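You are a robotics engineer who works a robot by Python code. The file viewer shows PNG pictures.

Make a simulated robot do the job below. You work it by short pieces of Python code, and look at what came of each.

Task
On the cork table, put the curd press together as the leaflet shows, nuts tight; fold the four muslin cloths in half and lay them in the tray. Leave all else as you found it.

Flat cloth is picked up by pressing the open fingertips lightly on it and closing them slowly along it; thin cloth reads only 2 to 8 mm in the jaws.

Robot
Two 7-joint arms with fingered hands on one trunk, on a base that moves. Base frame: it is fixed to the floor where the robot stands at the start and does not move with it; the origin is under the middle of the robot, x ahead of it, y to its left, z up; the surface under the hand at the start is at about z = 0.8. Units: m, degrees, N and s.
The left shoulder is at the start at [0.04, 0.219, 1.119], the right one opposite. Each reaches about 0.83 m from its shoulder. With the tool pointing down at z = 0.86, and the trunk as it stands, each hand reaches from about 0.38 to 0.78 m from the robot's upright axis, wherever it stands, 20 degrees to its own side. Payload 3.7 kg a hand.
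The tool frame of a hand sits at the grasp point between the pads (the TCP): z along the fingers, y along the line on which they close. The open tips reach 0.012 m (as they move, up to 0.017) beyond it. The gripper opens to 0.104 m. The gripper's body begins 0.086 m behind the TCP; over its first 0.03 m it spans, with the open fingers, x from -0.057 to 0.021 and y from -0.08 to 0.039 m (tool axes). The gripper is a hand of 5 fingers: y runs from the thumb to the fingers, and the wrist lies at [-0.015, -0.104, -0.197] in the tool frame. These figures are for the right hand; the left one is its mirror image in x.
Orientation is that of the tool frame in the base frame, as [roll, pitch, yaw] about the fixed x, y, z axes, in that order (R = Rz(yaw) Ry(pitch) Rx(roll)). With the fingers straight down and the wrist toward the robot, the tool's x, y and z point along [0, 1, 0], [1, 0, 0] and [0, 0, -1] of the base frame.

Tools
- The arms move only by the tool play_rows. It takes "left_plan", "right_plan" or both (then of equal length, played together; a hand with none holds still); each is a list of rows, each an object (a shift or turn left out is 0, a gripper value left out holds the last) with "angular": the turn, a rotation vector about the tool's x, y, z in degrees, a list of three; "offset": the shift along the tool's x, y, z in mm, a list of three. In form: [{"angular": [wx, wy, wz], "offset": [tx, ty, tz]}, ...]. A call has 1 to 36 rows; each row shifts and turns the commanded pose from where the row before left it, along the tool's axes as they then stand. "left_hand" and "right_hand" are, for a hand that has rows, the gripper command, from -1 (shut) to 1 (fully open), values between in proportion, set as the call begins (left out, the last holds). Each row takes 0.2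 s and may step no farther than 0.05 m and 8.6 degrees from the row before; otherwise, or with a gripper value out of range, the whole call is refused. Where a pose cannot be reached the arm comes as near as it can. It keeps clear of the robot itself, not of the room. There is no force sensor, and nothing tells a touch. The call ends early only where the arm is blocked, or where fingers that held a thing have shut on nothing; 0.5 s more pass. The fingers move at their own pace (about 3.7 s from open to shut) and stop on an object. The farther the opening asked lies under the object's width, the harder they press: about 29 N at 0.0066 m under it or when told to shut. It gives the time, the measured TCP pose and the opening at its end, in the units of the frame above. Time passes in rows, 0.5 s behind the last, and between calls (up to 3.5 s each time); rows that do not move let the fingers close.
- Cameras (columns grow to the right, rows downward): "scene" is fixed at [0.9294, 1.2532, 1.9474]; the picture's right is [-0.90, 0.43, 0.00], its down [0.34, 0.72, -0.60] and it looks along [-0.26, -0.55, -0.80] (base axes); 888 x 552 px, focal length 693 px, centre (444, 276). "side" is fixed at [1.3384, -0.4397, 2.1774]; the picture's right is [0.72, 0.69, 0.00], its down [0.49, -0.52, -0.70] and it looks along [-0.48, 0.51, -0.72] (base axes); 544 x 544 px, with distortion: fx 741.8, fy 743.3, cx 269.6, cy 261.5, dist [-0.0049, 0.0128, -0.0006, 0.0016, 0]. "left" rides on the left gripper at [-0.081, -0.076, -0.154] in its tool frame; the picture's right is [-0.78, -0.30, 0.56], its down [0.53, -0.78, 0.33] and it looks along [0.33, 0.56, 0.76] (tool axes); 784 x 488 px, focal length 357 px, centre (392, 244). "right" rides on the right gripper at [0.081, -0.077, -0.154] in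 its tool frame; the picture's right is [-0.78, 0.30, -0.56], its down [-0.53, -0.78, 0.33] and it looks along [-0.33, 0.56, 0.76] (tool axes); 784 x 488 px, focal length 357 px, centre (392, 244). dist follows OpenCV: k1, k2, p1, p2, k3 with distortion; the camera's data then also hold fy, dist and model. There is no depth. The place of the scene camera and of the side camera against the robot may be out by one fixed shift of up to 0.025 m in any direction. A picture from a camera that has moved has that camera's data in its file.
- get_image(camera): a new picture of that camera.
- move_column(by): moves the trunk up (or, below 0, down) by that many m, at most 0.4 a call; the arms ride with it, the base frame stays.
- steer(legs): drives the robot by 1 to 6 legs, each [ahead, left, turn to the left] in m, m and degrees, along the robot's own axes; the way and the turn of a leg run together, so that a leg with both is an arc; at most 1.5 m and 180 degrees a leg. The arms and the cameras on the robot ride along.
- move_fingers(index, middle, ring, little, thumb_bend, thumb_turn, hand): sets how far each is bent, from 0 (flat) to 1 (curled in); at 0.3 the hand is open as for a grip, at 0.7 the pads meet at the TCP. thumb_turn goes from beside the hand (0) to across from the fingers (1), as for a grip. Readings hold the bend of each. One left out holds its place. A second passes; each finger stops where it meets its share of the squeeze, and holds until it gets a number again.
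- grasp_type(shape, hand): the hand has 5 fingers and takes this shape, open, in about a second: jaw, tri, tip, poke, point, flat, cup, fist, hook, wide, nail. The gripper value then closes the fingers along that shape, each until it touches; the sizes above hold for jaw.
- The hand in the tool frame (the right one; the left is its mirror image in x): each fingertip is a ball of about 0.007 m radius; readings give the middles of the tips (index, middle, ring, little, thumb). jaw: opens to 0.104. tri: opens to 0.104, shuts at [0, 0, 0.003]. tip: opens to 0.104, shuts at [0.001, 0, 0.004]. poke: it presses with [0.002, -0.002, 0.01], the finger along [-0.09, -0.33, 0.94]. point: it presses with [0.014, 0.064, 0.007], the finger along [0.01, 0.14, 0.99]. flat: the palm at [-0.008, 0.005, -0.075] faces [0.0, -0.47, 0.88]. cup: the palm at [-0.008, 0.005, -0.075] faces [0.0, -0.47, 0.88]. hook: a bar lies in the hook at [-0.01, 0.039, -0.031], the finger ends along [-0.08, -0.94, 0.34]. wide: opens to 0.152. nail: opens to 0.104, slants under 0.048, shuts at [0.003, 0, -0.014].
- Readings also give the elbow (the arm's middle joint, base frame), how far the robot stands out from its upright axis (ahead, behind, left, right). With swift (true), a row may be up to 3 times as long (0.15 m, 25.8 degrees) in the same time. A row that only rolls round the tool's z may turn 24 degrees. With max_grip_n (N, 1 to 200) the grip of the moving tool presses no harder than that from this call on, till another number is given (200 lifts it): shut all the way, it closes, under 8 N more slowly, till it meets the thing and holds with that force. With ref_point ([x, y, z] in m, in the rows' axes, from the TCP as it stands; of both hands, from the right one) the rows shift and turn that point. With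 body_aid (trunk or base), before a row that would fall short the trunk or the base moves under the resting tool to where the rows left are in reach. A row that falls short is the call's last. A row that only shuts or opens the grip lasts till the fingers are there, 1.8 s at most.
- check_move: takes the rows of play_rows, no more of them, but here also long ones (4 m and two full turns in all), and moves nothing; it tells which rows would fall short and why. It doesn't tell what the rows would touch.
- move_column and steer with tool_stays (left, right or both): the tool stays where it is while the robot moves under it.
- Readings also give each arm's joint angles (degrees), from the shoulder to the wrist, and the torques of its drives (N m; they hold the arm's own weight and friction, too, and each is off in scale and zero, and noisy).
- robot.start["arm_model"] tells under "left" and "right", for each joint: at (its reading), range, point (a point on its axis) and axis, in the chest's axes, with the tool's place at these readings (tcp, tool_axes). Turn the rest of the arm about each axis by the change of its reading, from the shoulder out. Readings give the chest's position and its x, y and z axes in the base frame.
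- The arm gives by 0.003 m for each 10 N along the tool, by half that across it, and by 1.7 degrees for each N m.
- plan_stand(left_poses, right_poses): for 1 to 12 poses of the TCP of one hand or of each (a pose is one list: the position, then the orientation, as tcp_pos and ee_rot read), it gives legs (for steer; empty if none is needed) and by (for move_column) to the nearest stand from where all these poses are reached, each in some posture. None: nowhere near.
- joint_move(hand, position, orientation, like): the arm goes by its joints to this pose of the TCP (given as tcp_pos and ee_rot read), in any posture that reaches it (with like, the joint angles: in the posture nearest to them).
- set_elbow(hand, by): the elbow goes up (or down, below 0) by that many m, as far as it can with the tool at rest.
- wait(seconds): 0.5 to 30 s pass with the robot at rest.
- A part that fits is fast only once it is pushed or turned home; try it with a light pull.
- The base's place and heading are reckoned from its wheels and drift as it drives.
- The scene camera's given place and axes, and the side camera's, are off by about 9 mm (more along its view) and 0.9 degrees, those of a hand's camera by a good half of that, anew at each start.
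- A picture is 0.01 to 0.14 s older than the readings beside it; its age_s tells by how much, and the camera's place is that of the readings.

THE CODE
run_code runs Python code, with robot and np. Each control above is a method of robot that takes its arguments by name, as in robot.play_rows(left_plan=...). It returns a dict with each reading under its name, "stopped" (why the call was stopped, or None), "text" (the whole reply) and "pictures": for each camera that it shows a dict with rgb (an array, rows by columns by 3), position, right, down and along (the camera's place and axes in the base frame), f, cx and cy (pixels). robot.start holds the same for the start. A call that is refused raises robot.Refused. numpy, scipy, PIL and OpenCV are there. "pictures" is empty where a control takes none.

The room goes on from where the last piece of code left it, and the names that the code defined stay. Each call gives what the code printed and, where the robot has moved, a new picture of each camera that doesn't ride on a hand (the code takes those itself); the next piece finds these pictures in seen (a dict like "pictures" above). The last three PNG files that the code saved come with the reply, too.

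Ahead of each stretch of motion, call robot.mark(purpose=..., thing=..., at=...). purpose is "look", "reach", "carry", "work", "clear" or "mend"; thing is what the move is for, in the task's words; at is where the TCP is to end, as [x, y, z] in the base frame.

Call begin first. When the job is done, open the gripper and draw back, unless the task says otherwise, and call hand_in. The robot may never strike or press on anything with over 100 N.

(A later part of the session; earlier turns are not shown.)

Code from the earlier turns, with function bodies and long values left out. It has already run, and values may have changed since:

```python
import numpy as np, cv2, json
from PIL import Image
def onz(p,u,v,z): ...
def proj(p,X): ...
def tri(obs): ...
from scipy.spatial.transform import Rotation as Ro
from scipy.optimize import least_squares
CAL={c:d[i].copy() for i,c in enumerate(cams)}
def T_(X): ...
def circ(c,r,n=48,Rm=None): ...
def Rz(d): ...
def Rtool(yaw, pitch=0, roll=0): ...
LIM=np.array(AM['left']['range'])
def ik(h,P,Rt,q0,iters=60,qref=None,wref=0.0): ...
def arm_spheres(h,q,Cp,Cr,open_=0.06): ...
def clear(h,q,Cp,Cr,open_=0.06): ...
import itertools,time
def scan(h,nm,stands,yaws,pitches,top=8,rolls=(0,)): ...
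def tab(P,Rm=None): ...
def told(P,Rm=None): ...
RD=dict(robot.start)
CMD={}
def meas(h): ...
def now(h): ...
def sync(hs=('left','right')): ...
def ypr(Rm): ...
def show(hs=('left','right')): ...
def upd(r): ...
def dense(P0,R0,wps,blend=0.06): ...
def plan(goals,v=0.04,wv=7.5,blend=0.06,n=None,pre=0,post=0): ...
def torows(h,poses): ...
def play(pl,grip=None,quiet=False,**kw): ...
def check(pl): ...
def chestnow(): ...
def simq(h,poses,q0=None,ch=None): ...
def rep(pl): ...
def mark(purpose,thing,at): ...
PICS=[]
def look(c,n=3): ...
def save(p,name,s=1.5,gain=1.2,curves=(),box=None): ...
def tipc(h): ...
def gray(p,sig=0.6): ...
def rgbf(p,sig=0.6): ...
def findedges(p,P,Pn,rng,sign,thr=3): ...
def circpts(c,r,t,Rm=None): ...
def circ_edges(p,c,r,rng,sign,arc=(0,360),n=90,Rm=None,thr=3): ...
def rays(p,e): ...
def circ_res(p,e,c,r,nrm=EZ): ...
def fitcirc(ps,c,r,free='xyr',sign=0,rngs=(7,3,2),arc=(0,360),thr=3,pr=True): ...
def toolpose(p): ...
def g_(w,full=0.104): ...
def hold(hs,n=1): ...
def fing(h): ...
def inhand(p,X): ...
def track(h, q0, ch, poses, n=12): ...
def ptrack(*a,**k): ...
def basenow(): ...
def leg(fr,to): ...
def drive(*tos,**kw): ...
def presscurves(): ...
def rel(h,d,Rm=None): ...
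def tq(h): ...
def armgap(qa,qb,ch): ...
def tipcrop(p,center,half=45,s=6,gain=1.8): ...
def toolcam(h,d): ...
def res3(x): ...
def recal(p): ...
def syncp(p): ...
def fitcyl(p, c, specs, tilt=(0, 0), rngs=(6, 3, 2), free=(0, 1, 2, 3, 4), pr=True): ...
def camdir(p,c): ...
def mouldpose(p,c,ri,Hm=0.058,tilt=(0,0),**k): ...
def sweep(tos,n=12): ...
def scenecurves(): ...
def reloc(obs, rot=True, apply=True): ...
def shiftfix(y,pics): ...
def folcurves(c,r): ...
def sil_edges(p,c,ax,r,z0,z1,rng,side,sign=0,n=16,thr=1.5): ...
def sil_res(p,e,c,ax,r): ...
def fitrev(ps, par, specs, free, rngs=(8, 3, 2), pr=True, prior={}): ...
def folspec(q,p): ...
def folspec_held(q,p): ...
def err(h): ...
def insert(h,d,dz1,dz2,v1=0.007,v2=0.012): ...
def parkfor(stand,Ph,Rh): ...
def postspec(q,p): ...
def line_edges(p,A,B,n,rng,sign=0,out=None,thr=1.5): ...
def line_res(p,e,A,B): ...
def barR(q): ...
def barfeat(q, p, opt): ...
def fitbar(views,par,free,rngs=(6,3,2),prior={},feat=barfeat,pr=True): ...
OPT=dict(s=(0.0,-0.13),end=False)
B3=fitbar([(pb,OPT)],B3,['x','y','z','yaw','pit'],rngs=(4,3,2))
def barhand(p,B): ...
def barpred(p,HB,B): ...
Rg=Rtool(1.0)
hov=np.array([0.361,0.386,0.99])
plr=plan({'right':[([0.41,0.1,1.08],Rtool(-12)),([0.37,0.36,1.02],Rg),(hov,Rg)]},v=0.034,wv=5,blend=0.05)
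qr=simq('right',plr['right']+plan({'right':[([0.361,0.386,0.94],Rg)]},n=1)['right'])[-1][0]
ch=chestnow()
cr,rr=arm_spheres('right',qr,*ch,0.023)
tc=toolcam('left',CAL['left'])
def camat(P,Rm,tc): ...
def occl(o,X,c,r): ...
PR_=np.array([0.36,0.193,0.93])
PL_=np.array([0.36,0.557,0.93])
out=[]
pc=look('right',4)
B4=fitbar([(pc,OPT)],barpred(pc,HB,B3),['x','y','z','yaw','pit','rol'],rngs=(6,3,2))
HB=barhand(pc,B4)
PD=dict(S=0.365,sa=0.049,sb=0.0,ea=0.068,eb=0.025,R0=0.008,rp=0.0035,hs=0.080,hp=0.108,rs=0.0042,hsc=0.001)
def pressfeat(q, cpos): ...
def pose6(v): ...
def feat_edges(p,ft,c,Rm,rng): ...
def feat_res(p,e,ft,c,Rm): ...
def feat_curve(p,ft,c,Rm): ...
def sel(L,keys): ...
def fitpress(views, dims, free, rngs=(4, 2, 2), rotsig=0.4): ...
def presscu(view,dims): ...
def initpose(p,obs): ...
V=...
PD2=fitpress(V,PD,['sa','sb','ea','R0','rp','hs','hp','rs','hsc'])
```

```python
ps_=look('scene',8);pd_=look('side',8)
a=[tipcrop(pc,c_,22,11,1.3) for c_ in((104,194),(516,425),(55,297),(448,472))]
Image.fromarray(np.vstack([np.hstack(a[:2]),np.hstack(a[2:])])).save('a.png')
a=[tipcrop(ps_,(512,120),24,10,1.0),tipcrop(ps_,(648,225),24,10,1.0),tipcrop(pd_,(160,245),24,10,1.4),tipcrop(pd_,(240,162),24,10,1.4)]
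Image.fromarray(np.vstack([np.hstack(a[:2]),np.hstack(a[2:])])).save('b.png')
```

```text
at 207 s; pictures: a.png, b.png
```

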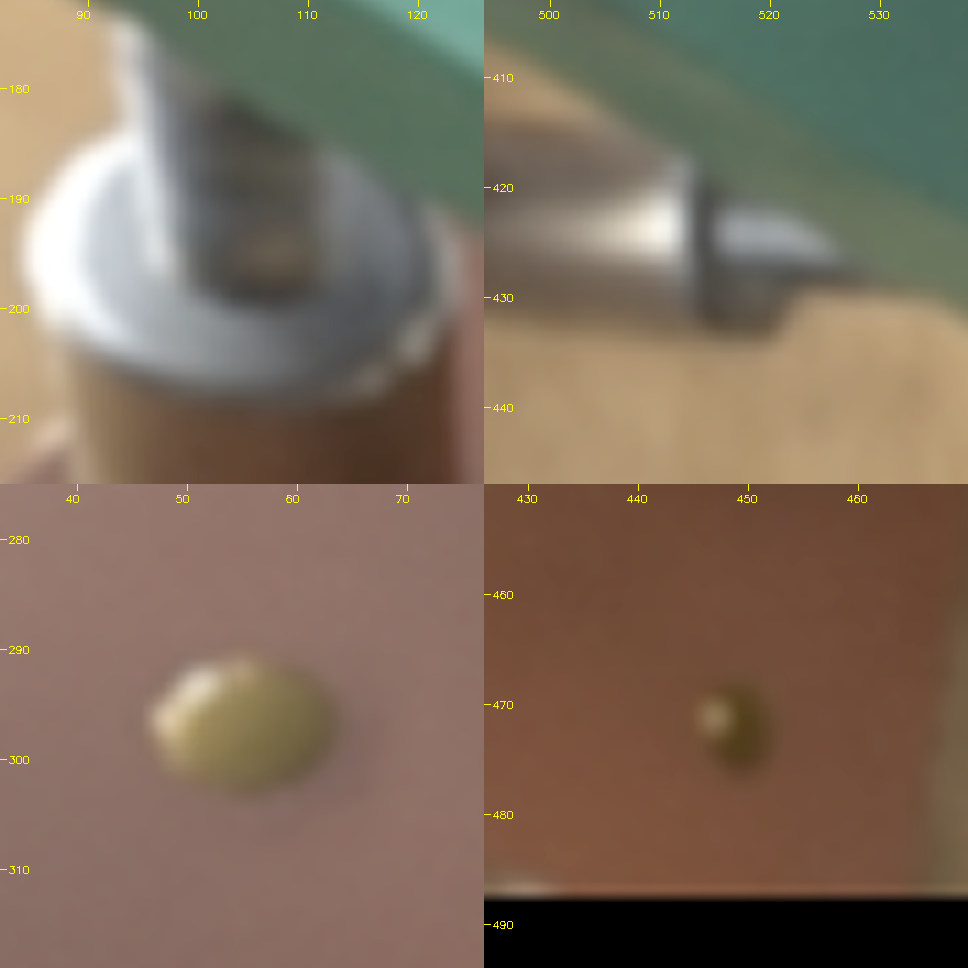

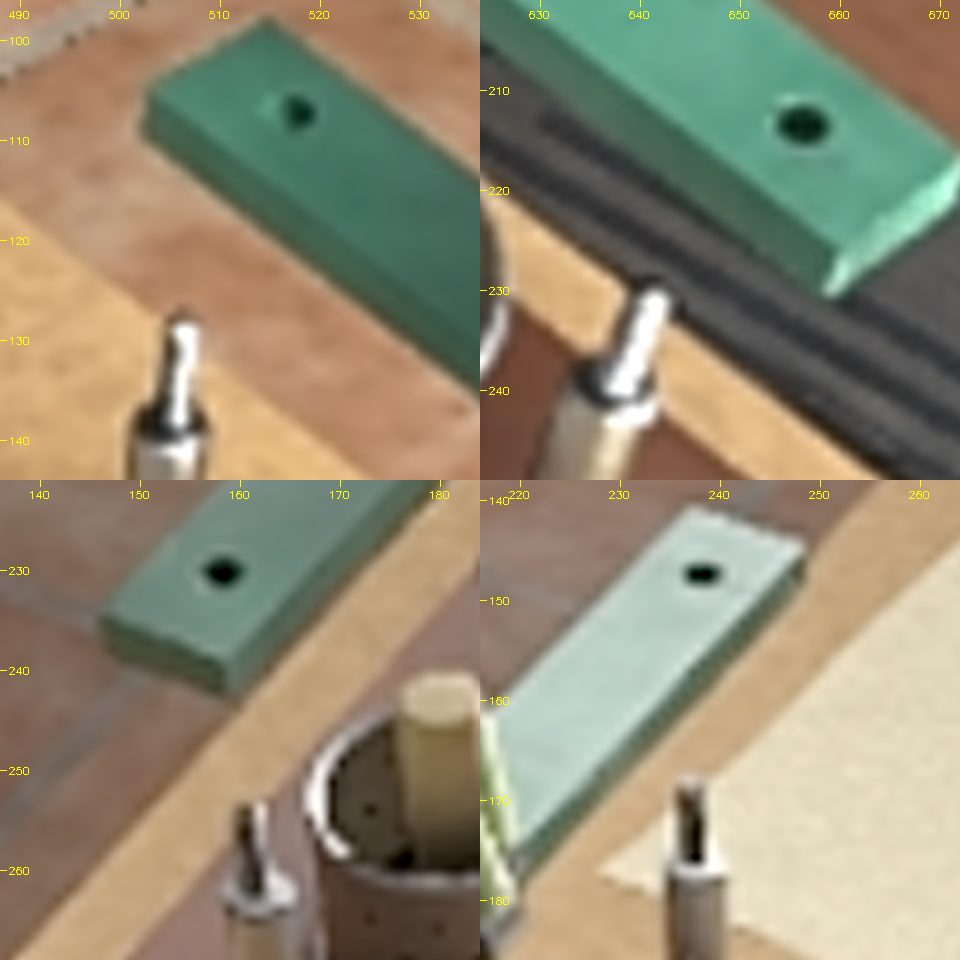

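```python
def T2(a,b): return tri([(ps_,*a),(pd_,*b)])
FX={'hR':T2((517.5,107.0),(158.4,230.2)),'hL':T2((656.2,213.3),(238.1,147.3)),'tR':T2((506.2,128.5),(161.0,254.2)),'tL':T2((641.6,230.7),(236.8,168.9)),'sR':T2((505.1,137.9),(162.0,262.0)),'sL':T2((637.7,239.4),(237.6,176.3))}
for k,v in FX.items(): print(k,v[0].round(4),v[1])
for e in 'LR': print('fixed: post-hole',e,(((FX['t'+e][0]+FX['s'+e][0])/2-FX['h'+e][0])*1000).round(1), 'shoulder dz',(FX['s'+e][0]-FX['h'+e][0])[2].round(4))
for zs in(0.900,0.902,0.904):
    sL=onz(pc,104.4,195.1,zs);sR=onz(pc,517.4,424.4,zs);nL=onz(pc,55.3,297.0,zs-0.0785);nR=onz(pc,448.6,472.2,zs-0.0785)
    print(zs,sL.round(4),sR.round(4),np.linalg.norm(sL-sR).round(4),nL.round(4),nR.round(4),np.linalg.norm(nL-nR).round(4))
def barfeat2(q,p,opt):
    L=barfeat(q,p,opt); w=q['W']/2;t=q['t']
    return L+[('l',[-w,-0.255,0],[-w,-0.36,0]),('l',[-w,-0.255,-t],[-w,-0.37,-t])]
B5=fitbar([(pc,dict(s=(0.0,-0.15),end=False))],B4,['x','y','z','yaw','pit','rol'],rngs=(3,2,2),feat=barfeat2)
hL=B5['c'];hR=B5['c']+B5['R']@[0,-0.3645,0];print(hL.round(4),hR.round(4))
save(pc,'a.png',2.0,curves=B5['cu'][0],box=(0,20,660,488))
```

```text
hR [0.3507 0.206  0.9932] [0.0003, 0.0003]
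hL [0.3558 0.576  0.9888] [0.0005, 0.0005]
tR [0.3607 0.1911 0.9312] [0.0002, 0.0002]
tL [0.3573 0.5618 0.9275] [0.0, 0.0]
sR [0.3605 0.1909 0.9045] [0.0003, 0.0003]
sL [0.3592 0.5615 0.9028] [0.0, 0.0]
fixed: post-hole L [  2.5 -14.3 -73.7] shoulder dz -0.0861
fixed: post-hole R [  9.8 -15.  -75.4] shoulder dz -0.0887
0.9 [0.3668 0.5477 0.9   ] [0.3713 0.1766 0.9   ] 0.3711 [0.3164 0.5475 0.8215] [0.3207 0.1772 0.8215] 0.3703
0.902 [0.3661 0.547  0.902 ] [0.3705 0.1789 0.902 ] 0.3681 [0.3162 0.547  0.8235] [0.3204 0.179  0.8235] 0.368
0.904 [0.3654 0.5464 0.904 ] [0.3698 0.1813 0.904 ] 0.3651 [0.3159 0.5465 0.8255] [0.3201 0.1808 0.8255] 0.3657
  bar {'x': 0.3619, 'y': 0.5602, 'z': 0.9901, 'yaw': -0.0642, 'pit': -0.1742, 'rol': -0.3028} n 186 inl 166
[0.3619 0.5602 0.9901] [0.3615 0.1957 0.9912]
at 207 s; pictures: a.png
```

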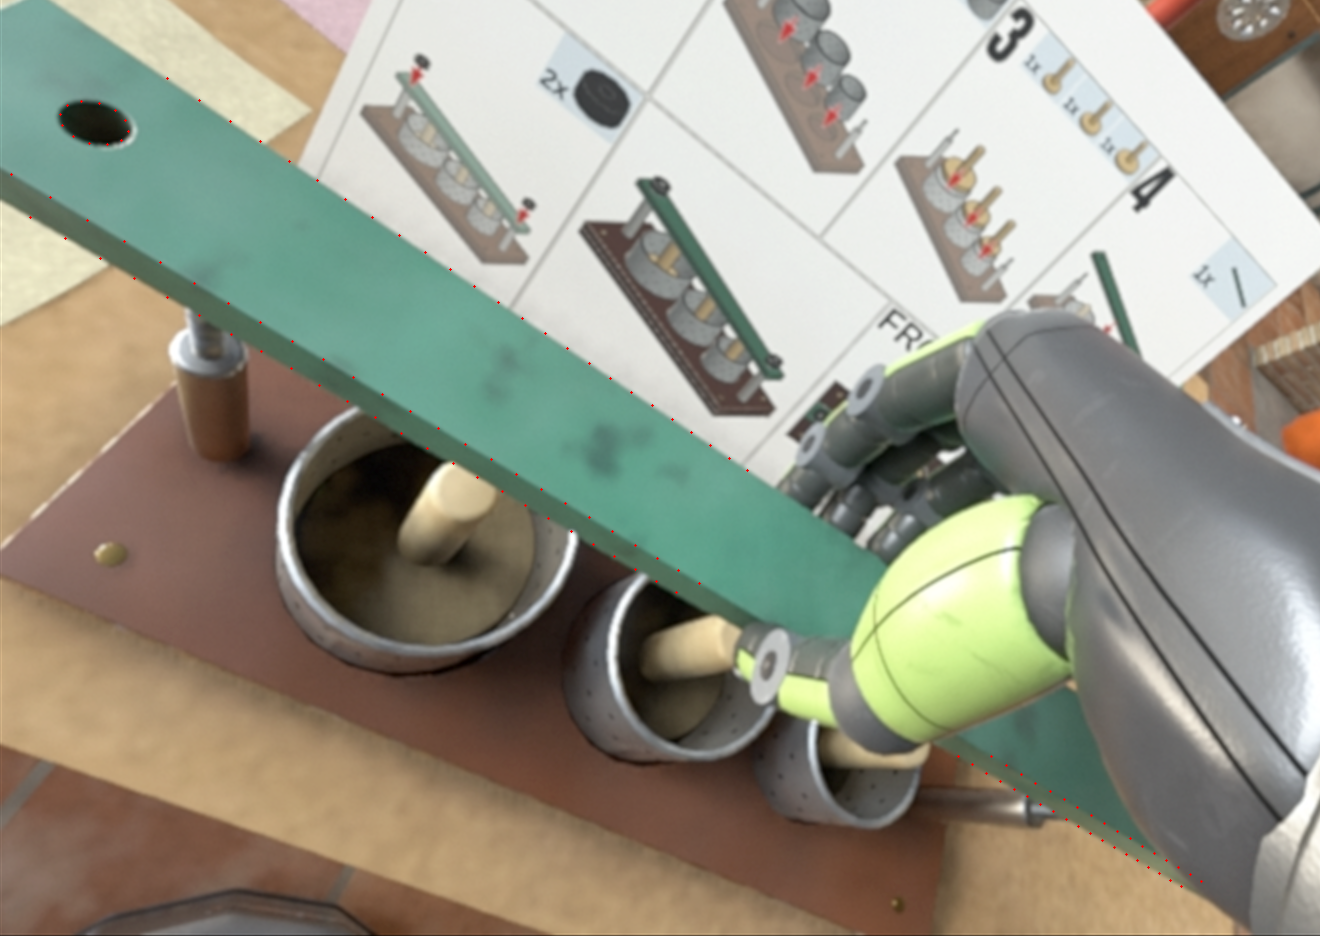

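```python
def about(h,pt,d,rot):
    P,Rm=tab(*CMD[h]); return (np.array(pt)+rot@(P-pt)+np.array(d),rot@Rm)
g=about('right',(hL+hR)/2,[0.006,-0.0142,-0.040],Rz(0.91)); mark('carry','bar',g[0])
play(plan({'right':[(g[0]+[0,0,0.015],g[1]),g]},v=0.01,blend=0.008)); fing('right')
HB=barhand(pc,B5)
pc=look('right',4); B5=fitbar([(pc,dict(s=(0.0,-0.15),end=False))],barpred(pc,HB,B3),['x','y','z','yaw','pit','rol'],rngs=(4,2,2),feat=barfeat2); print(HB[0].round(4),barhand(pc,B5)[0].round(4))
hL=B5['c'];hR=B5['c']+B5['R']@[0,-0.3645,0];print(hL.round(4),hR.round(4))
save(pc,'a.png',2.0,curves=B5['cu'][0]+[circ([0.3654,0.5464,0.904],0.0085,16),circ([0.3698,0.1813,0.904],0.0085,16),np.array([[0.3159,0.5465,0.8255],[0.3201,0.1808,0.8255]])],box=(0,20,660,488))
ps_=look('scene',8);pd_=look('side',8)
a=[tipcrop(ps_,(508,126),24,10,1.0),tipcrop(ps_,(642,228),24,10,1.0),tipcrop(pd_,(160,250),24,10,1.4),tipcrop(pd_,(238,166),24,10,1.4)]
Image.fromarray(np.vstack([np.hstack(a[:2]),np.hstack(a[2:])])).save('b.png')
```

```text
right [0.3678 0.3713 0.9497] [1.8 0.1 0. ] err mm [0.7 0.4 0.3] w 0.031 q [69.5, 21.4, -84.1, 112.4, 34.3, -97.7, 91.3] elb [0.282 0.058 1.126]
base [-0.087  0.324] 8.4 chest z 1.2297 t 208.8
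0.031 [0.58, 0.58, 0.58, 0.61, 0.59, 1.0] [[0.0056, 0.0231, 0.0035], [-0.0103, 0.0231, 0.0039], [-0.0278, 0.0224, -0.0006], [-0.0421, 0.0226, -0.0117], [-0.0003, -0.0226, 0.0031]]
  bar {'x': 0.3652, 'y': 0.5463, 'z': 0.9511, 'yaw': 0.903, 'pit': -0.2246, 'rol': -0.3322} n 185 inl 160
[ 0.1751  0.0031 -0.0013] [ 0.175   0.003  -0.0014]
[0.3652 0.5463 0.9511] [0.3709 0.1818 0.9526]
at 209 s; pictures: scene, side, a.png, b.png
```

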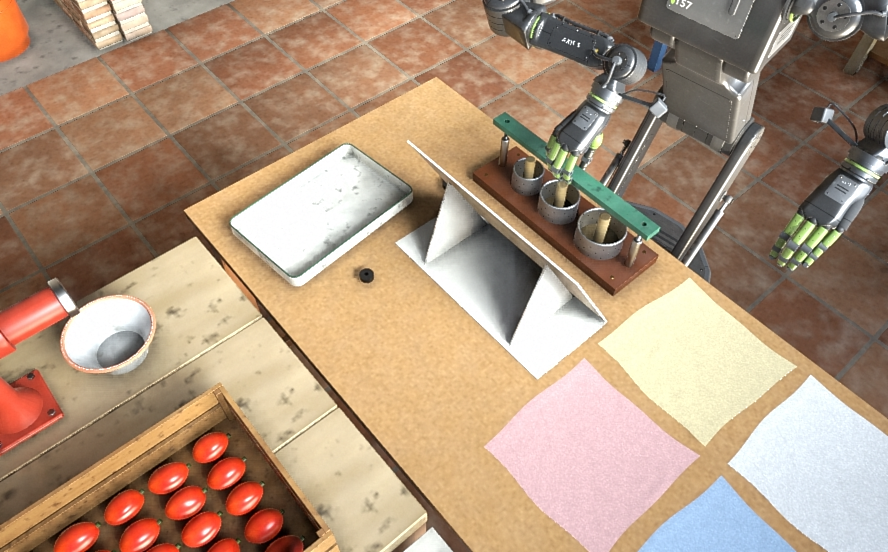

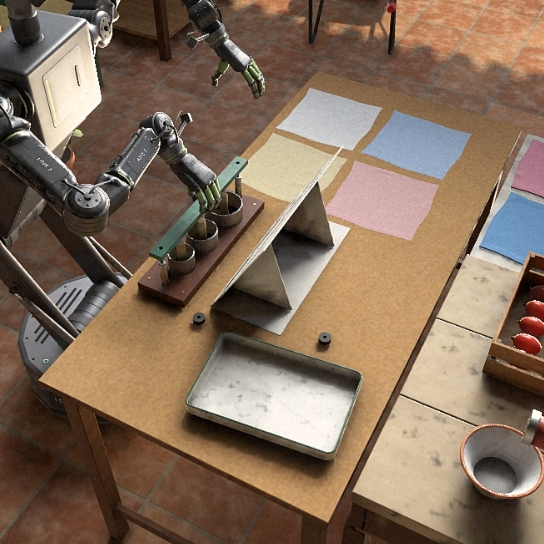

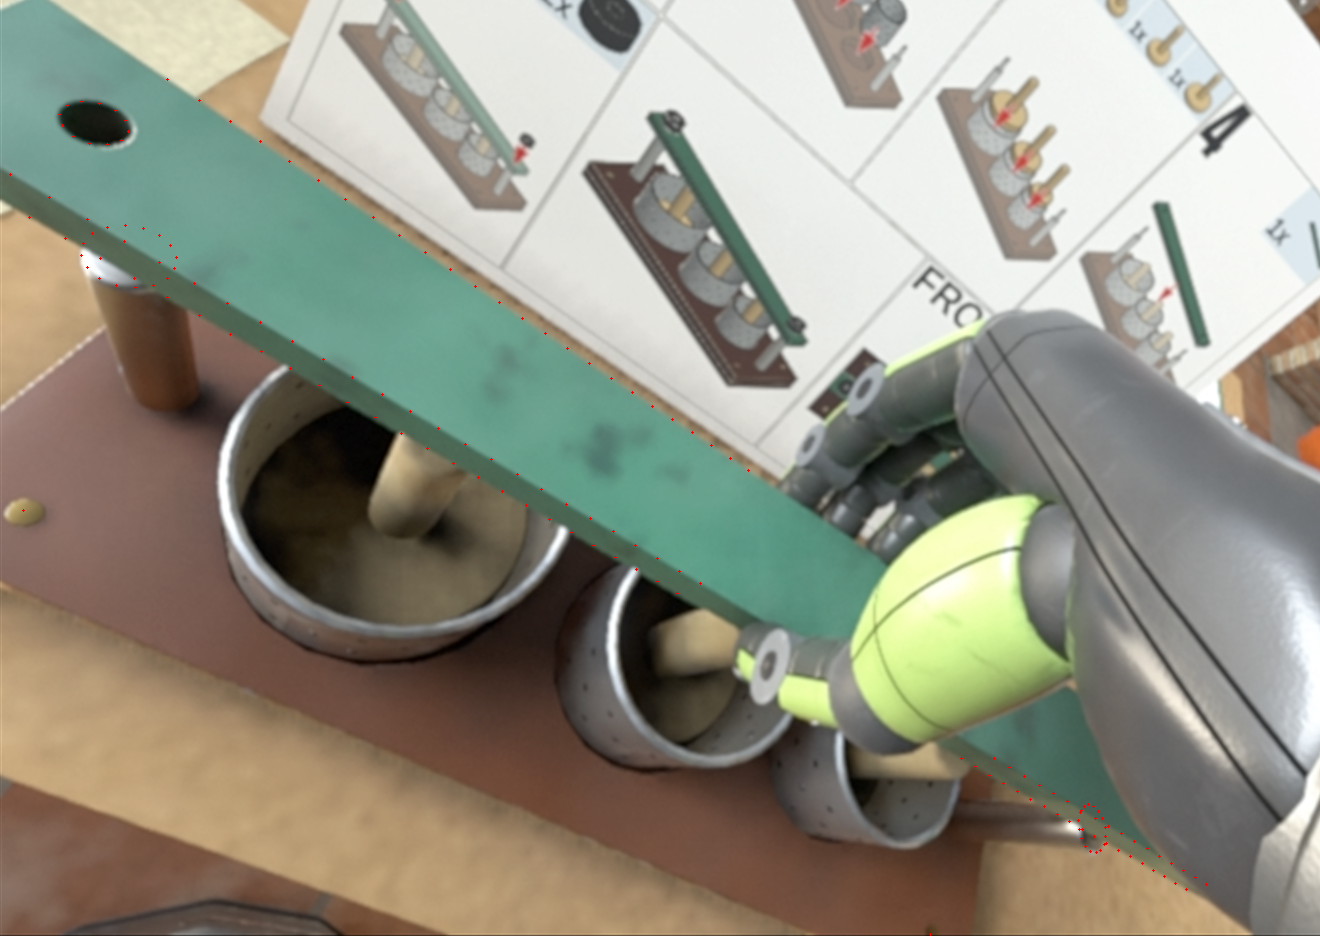

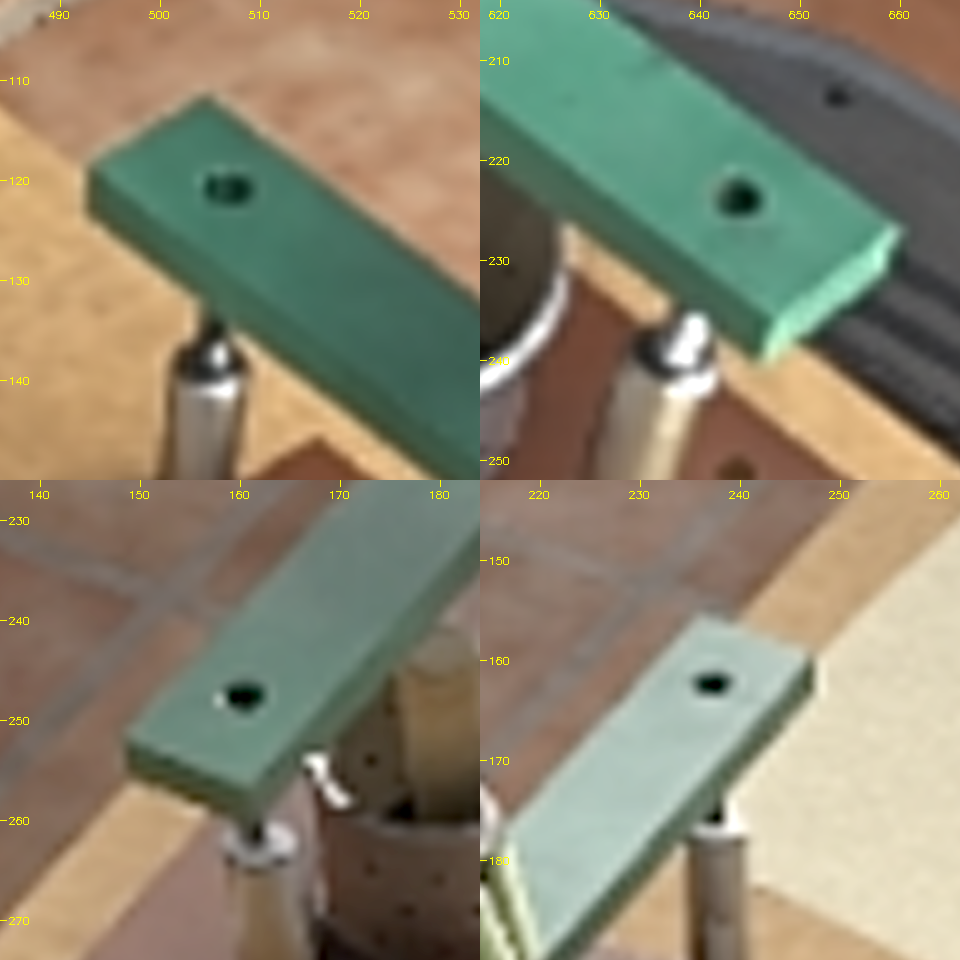

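```python
for e,o in(('R',((506.8,120.8),(160.2,247.5))),('L',((643.8,223.9),(237.3,162.3)))):
    h_=T2(*o)[0]; print('fixed: post-hole',e,(((FX['t'+e][0]+FX['s'+e][0])/2-h_)*1000).round(1))
HB=barhand(pc,B5); t0=tq('right')
mark('carry','bar',rel('right',[0,0,-0.034])[0])
play(plan({'right':[rel('right',[-0.0002,-0.0001,-0.015])]},v=0.003)); print((tq('right')-t0).round(1))
pc=look('right',3); B6=fitbar([(pc,dict(s=(0.0,-0.15),end=False))],barpred(pc,HB,B3),['x','y','z','yaw','pit','rol'],rngs=(6,3,2),feat=barfeat2); print(HB[0].round(4),barhand(pc,B6)[0].round(4))
print(B6['c'].round(4),(B6['c']+B6['R']@[0,-0.3645,0]).round(4))
save(pc,'a.png',2.0,curves=B6['cu'][0],box=(0,20,660,488))
```

```text
fixed: post-hole R [ -0.8  -0.2 -35.5]
fixed: post-hole L [ -1.4  -0.7 -34.8]
right [0.3677 0.3715 0.9354] [1.8 0.1 0. ] err mm [0.9 0.7 1. ] w 0.0306 q [68.0, 21.4, -85.2, 111.6, 32.4, -96.3, 91.5] elb [0.278 0.058 1.119]
base [-0.087  0.324] 8.4 chest z 1.2297 t 210.6
[-0.6 -0.4 -0.1  0.6 -0.1 -0.  -0. ]
  bar {'x': 0.3654, 'y': 0.5461, 'z': 0.938, 'yaw': 0.8527, 'pit': 0.3675, 'rol': -0.0263} n 187 inl 155
[ 0.175   0.003  -0.0014] [ 0.1746  0.0036 -0.0024]
[0.3654 0.5461 0.938 ] [0.3708 0.1817 0.9357]
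at 211 s; pictures: scene, side, a.png
```

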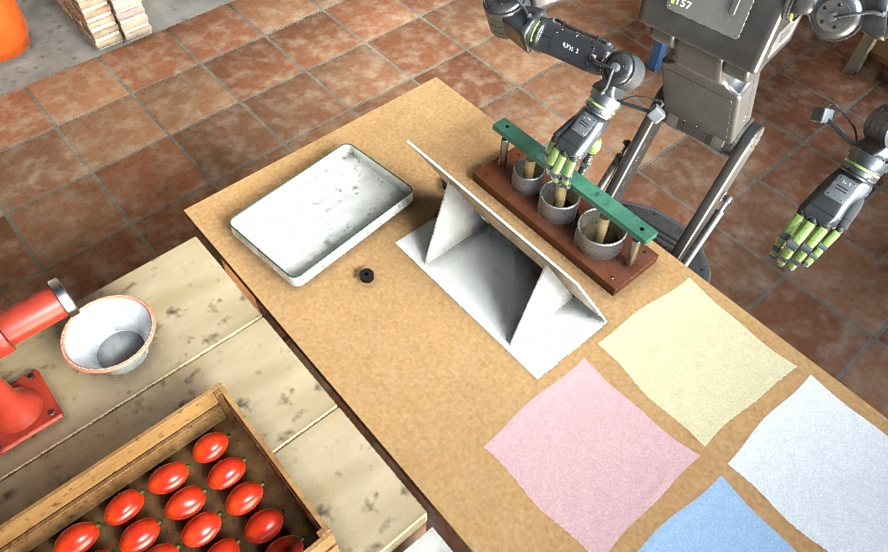

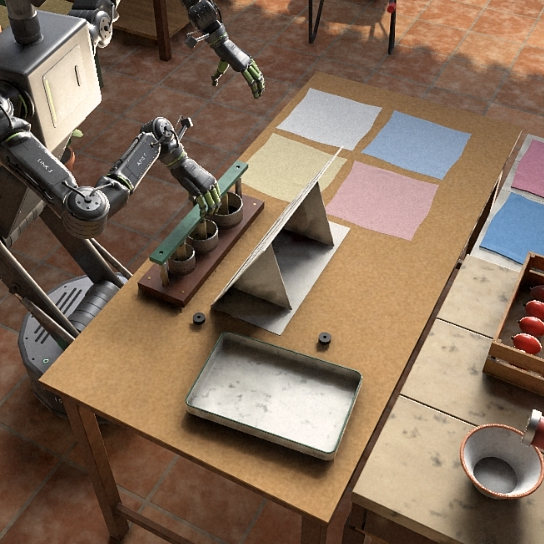

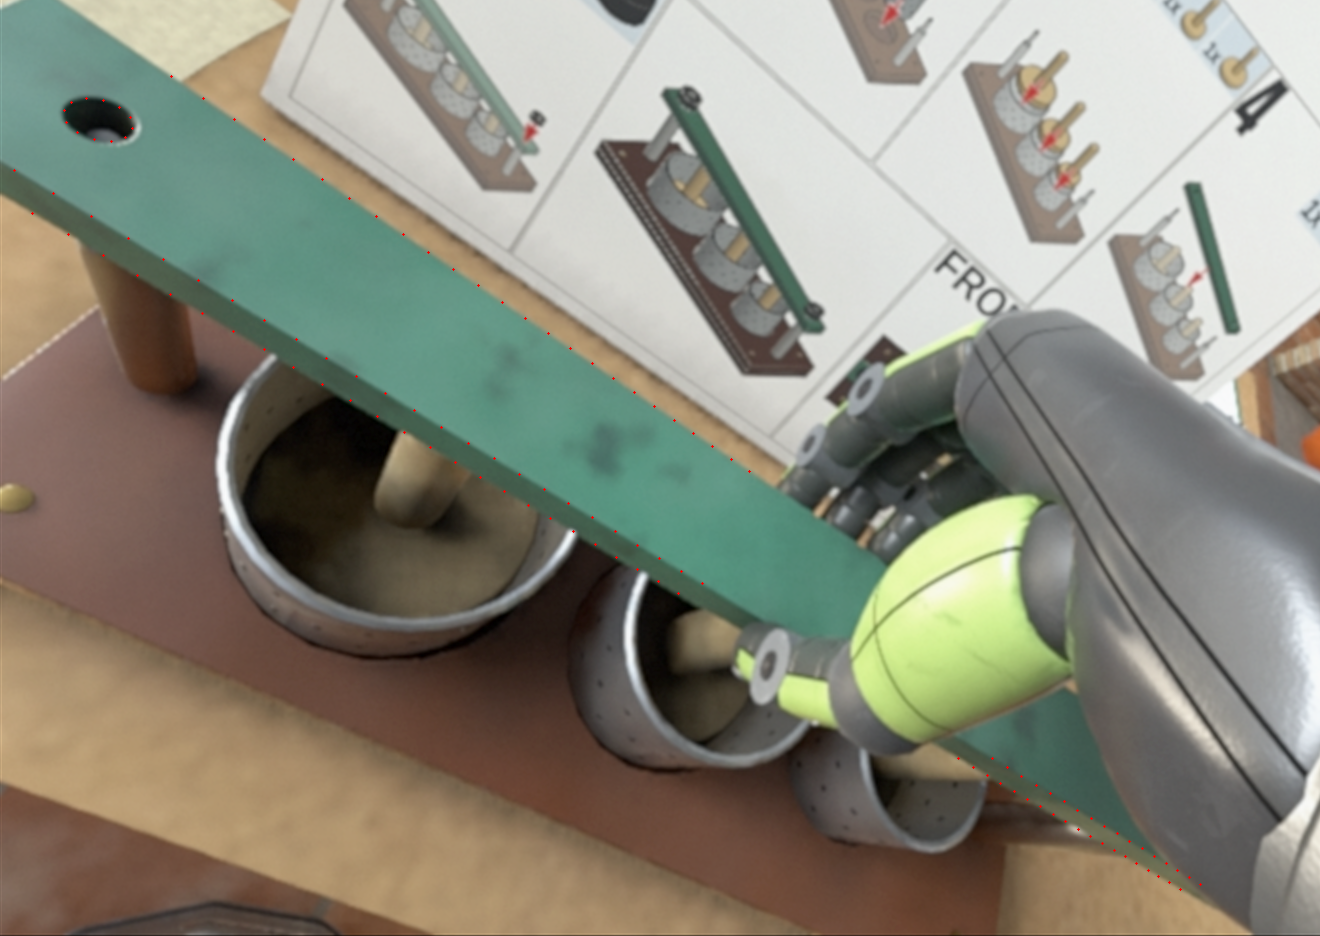

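```python
t0=tq('right')
play(plan({'right':[rel('right',[-0.0003,-0.0003,-0.021])]},v=0.004)); print((tq('right')-t0).round(1)); fing('right')
pc=look('right',3); B6=fitbar([(pc,dict(s=(0.0,-0.15),end=False,hole=False))],barpred(pc,HB,B3),['x','z','yaw','pit','rol'],rngs=(7,3,2),feat=barfeat2); print(barhand(pc,B6)[0].round(4))
print(B6['c'].round(4),(B6['c']+B6['R']@[0,-0.3645,0]).round(4))
save(pc,'a.png',2.0,curves=B6['cu'][0],box=(0,20,660,488))
ps_=look('scene',8);pd_=look('side',8)
a=[tipcrop(ps_,(506,134),24,10,1.0),tipcrop(ps_,(639,234),24,10,1.0),tipcrop(pd_,(161,258),24,10,1.4),tipcrop(pd_,(238,172),24,10,1.4)]
Image.fromarray(np.vstack([np.hstack(a[:2]),np.hstack(a[2:])])).save('b.png')
```

```text
right [0.3679 0.3714 0.9155] [1.9 0.2 0. ] err mm [1.3 0.9 2.1] w 0.0306 q [67.3, 21.5, -87.6, 110.3, 30.8, -94.0, 92.7] elb [0.276 0.057 1.112]
base [-0.087  0.324] 8.4 chest z 1.228 t 212.3
[-1.5 -0.1 -0.7 -0.6  0.1  0.1 -0.1]
0.0306 [0.58, 0.58, 0.58, 0.61, 0.59, 1.0] [[0.0056, 0.0231, 0.0035], [-0.0107, 0.0242, 0.0035], [-0.0278, 0.0224, -0.0006], [-0.0421, 0.0226, -0.0117], [-0.0003, -0.0226, 0.0031]]
  bar {'x': 0.3652, 'z': 0.9191, 'yaw': 0.8283, 'pit': 0.3349, 'rol': 0.2134} n 160 inl 134
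[ 0.175   0.0032 -0.0034]
[0.3652 0.5465 0.9191] [0.3704 0.182  0.9169]
at 212 s; pictures: scene, side, a.png, b.png
```

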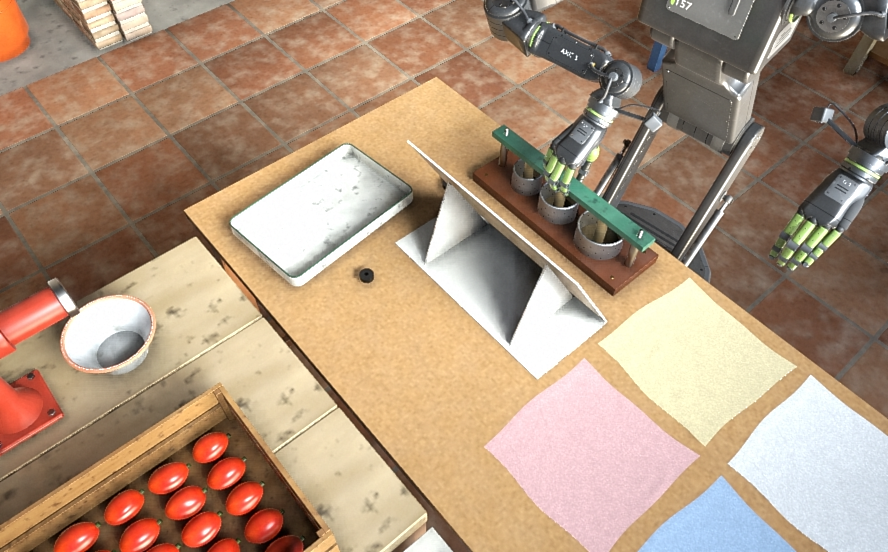

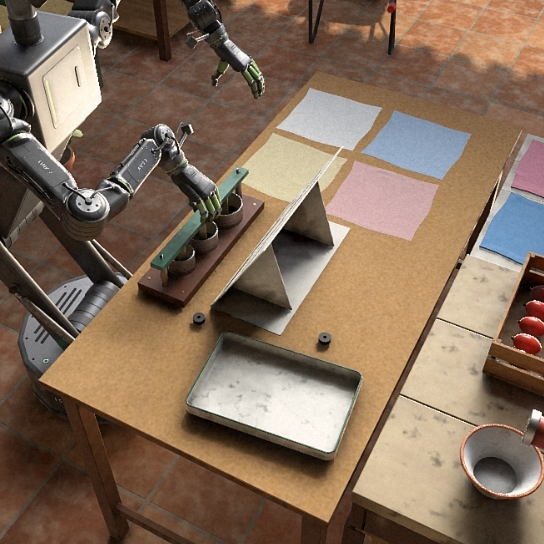

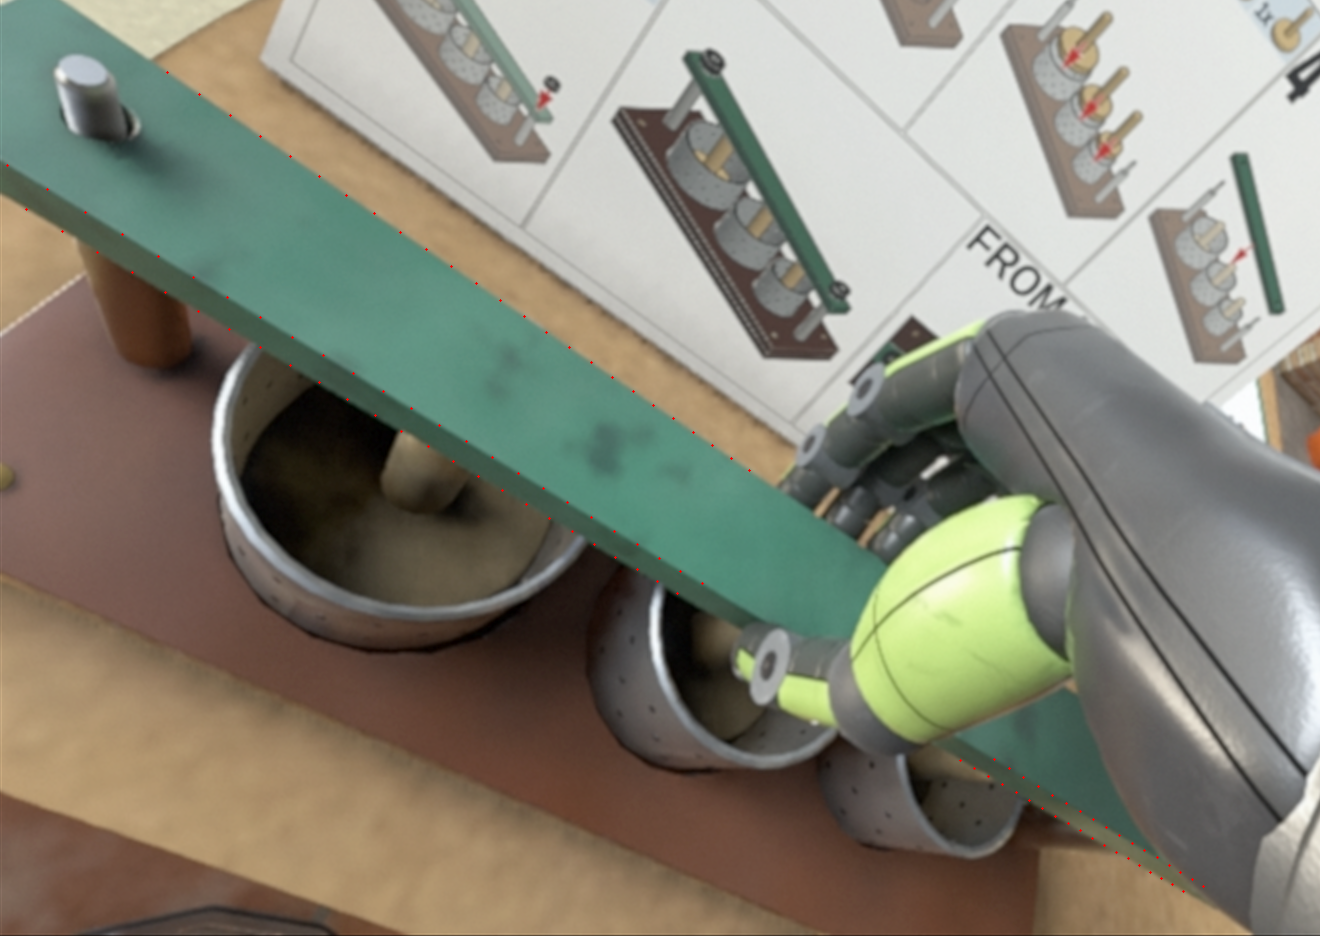

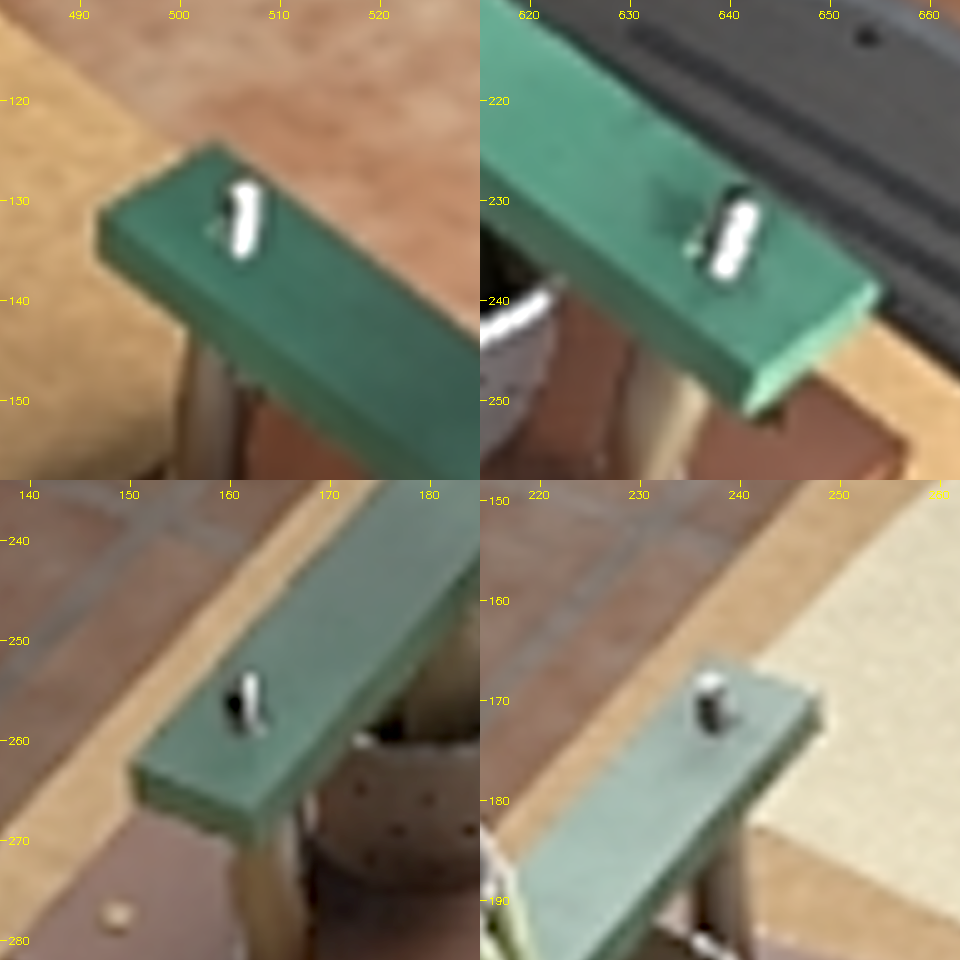

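```python
mark('work','bar',rel('right',[0,0,-0.002])[0]); z0=now('right')[0][2]
play(plan({'right':[rel('right',[0,0,-0.0025])]},n=2)); print('moved',(now('right')[0][2]-z0)*1000,(tq('right')-t0).round(1))
mark('clear','bar',[0.37,0.37,0.98])
play(plan({'right':[rel('right',[0,0,0.0035])]},n=1,post=2),grip={'right':g_(0.06)},quiet=True); fing('right')
play(plan({'right':[rel('right',[0,-0.01,0.06])]},v=0.03)); sync(['right'])
upd(robot.grasp_type(shape='tri',hand='right'))
def setfix(pL,pR):
    th=np.degrees(np.arctan2(pL[0]-pR[0],pL[1]-pR[1])); m=(np.array(pL)+np.array(pR))/2; m=np.r_[m[:2],0]
    c=np.array([0.5,0.3,0]); t=np.array([0.36,0.3755,0])-(Rz(th)@(m-c)+c); print('fix',(t*1000).round(1),round(th,2)); return [t[0]*1000,t[1]*1000,th]
shiftfix(setfix([0.3654,0.5464],[0.3698,0.1813]),[]); show()
def yawrange(h,q0,ch,P,y0):
    q=track(h,q0,ch,[(P,Rtool(y0))])[0][0]; out=[]
    for sg in(1,-1):
        qq=q.copy();y=y0
        while abs(y-y0)<200:
            Cp,Cr=ch; q2,e=ik(h,Cr.T@(np.array(P)-Cp),Cr.T@Rtool(y+5*sg),qq,20)
            c,r=arm_spheres(h,q2,Cp,Cr,0.03); cc=(c-Cp)@Cr
            dch=(np.linalg.norm(np.maximum(np.abs(cc[5:]-[0,0,-0.08])-[0.12,0.16,0.2],0),axis=1)-r[5:]).min()
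            if e>0.001 or min((q2-LIM[:,0]).min(),(LIM[:,1]-q2).min())<3 or clear(h,q2,Cp,Cr,0.03)<0.03 or dch<0.02: break
            qq=q2;y+=5*sg
        out.append((y,qq.round().tolist()))
    return out
print('right post',yawrange('right',RD['right_joint angles'],chestnow(),[0.36,0.193,0.935],0))
```

```text
right [0.3677 0.3715 0.9152] [1.9 0.3 0.1] err mm [1.2 1.  4.3] w 0.031 q [67.2, 21.5, -87.6, 110.3, 30.6, -93.9, 92.7] elb [0.276 0.057 1.112]
base [-0.087  0.324] 8.4 chest z 1.2281 t 212.8
moved -0.29999999999996696 [-2.3  0.6 -2.5 -0.9  0.6 -0.   0.1]
0.0587 [0.47, 0.47, 0.47, 0.48, 0.48, 1.0] [[0.0061, 0.0365, 0.0041], [-0.0121, 0.0373, 0.0042], [-0.0281, 0.0367, -0.0003], [-0.0431, 0.0382, -0.0121], [0.0005, -0.0389, 0.0031]]
right [0.368  0.3606 0.9754] [1.8 0.1 0. ] err mm [1.4 0.1 1. ] w 0.0608 q [72.6, 23.3, -82.4, 115.1, 38.2, -99.5, 90.9] elb [0.284 0.049 1.142]
base [-0.087  0.324] 8.4 chest z 1.2284 t 214.9
fix [-8.4 10.1  0. ] -0.69
left [0.2349 0.7802 1.0183] [ 2.9  0.1 -0.1] err mm [ 0.4  1.7 -0.6] w 0.1235 q [9.2, 114.0, -28.0, 127.1, 72.7, -29.8, 41.7] elb [-0.125  0.855  1.351]
right [0.3604 0.3725 0.9751] [1.1 0.1 0. ] err mm [ 0.1  0.3 -0.3] w 0.0965 q [72.6, 23.2, -82.5, 115.1, 38.1, -99.5, 90.9] elb [0.273 0.062 1.142]
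base [-0.095  0.341] 7.7 chest z 1.2284 t 215.8
right post [(200, [80.0, 32.0, -93.0, 78.0, 105.0, -111.0, -143.0]), (-35, [64.0, 45.0, -80.0, 123.0, 36.0, -109.0, 113.0])]
at 216 s; pictures: scene, side
```

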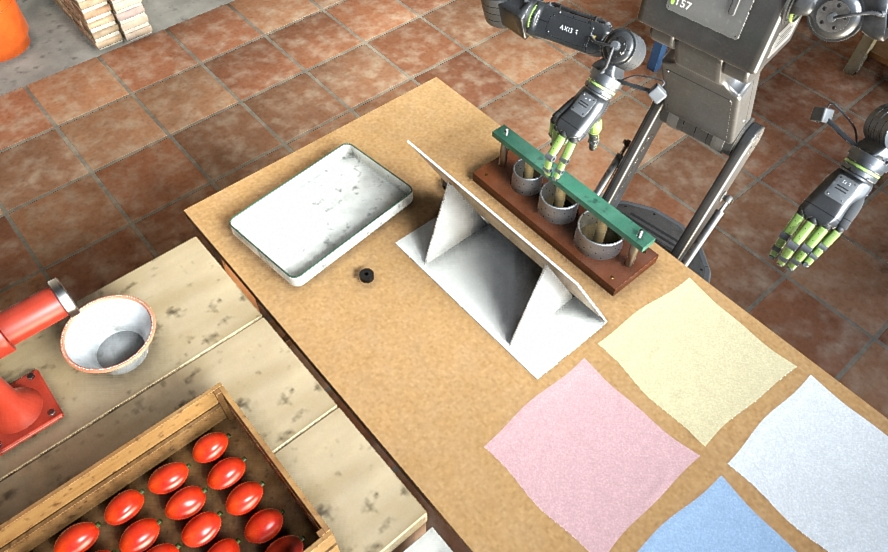

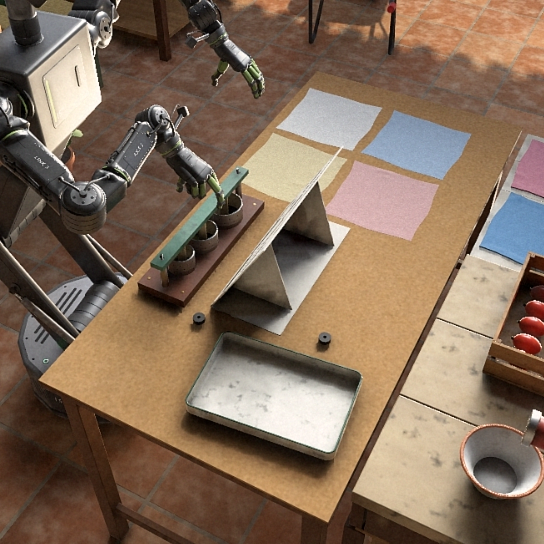

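```python
import inspect
pS=look('scene');pD=look('side');pR=look('right')
save(pS,'s.png',1.5);save(pD,'d.png',1.8);save(pR,'r.png',1.5)
show()
```

```text
left [0.2349 0.7802 1.0183] [ 2.9  0.1 -0.1] err mm [ 0.4  1.7 -0.6] w 0.1235 q [9.2, 114.0, -28.0, 127.1, 72.7, -29.8, 41.7] elb [-0.125  0.855  1.351]
right [0.3604 0.3725 0.9751] [1.1 0.1 0. ] err mm [ 0.1  0.3 -0.3] w 0.0965 q [72.6, 23.2, -82.5, 115.1, 38.1, -99.5, 90.9] elb [0.273 0.062 1.142]
base [-0.095  0.341] 7.7 chest z 1.2284 t 215.8
at 216 s; pictures: s.png, d.png, r.png
```

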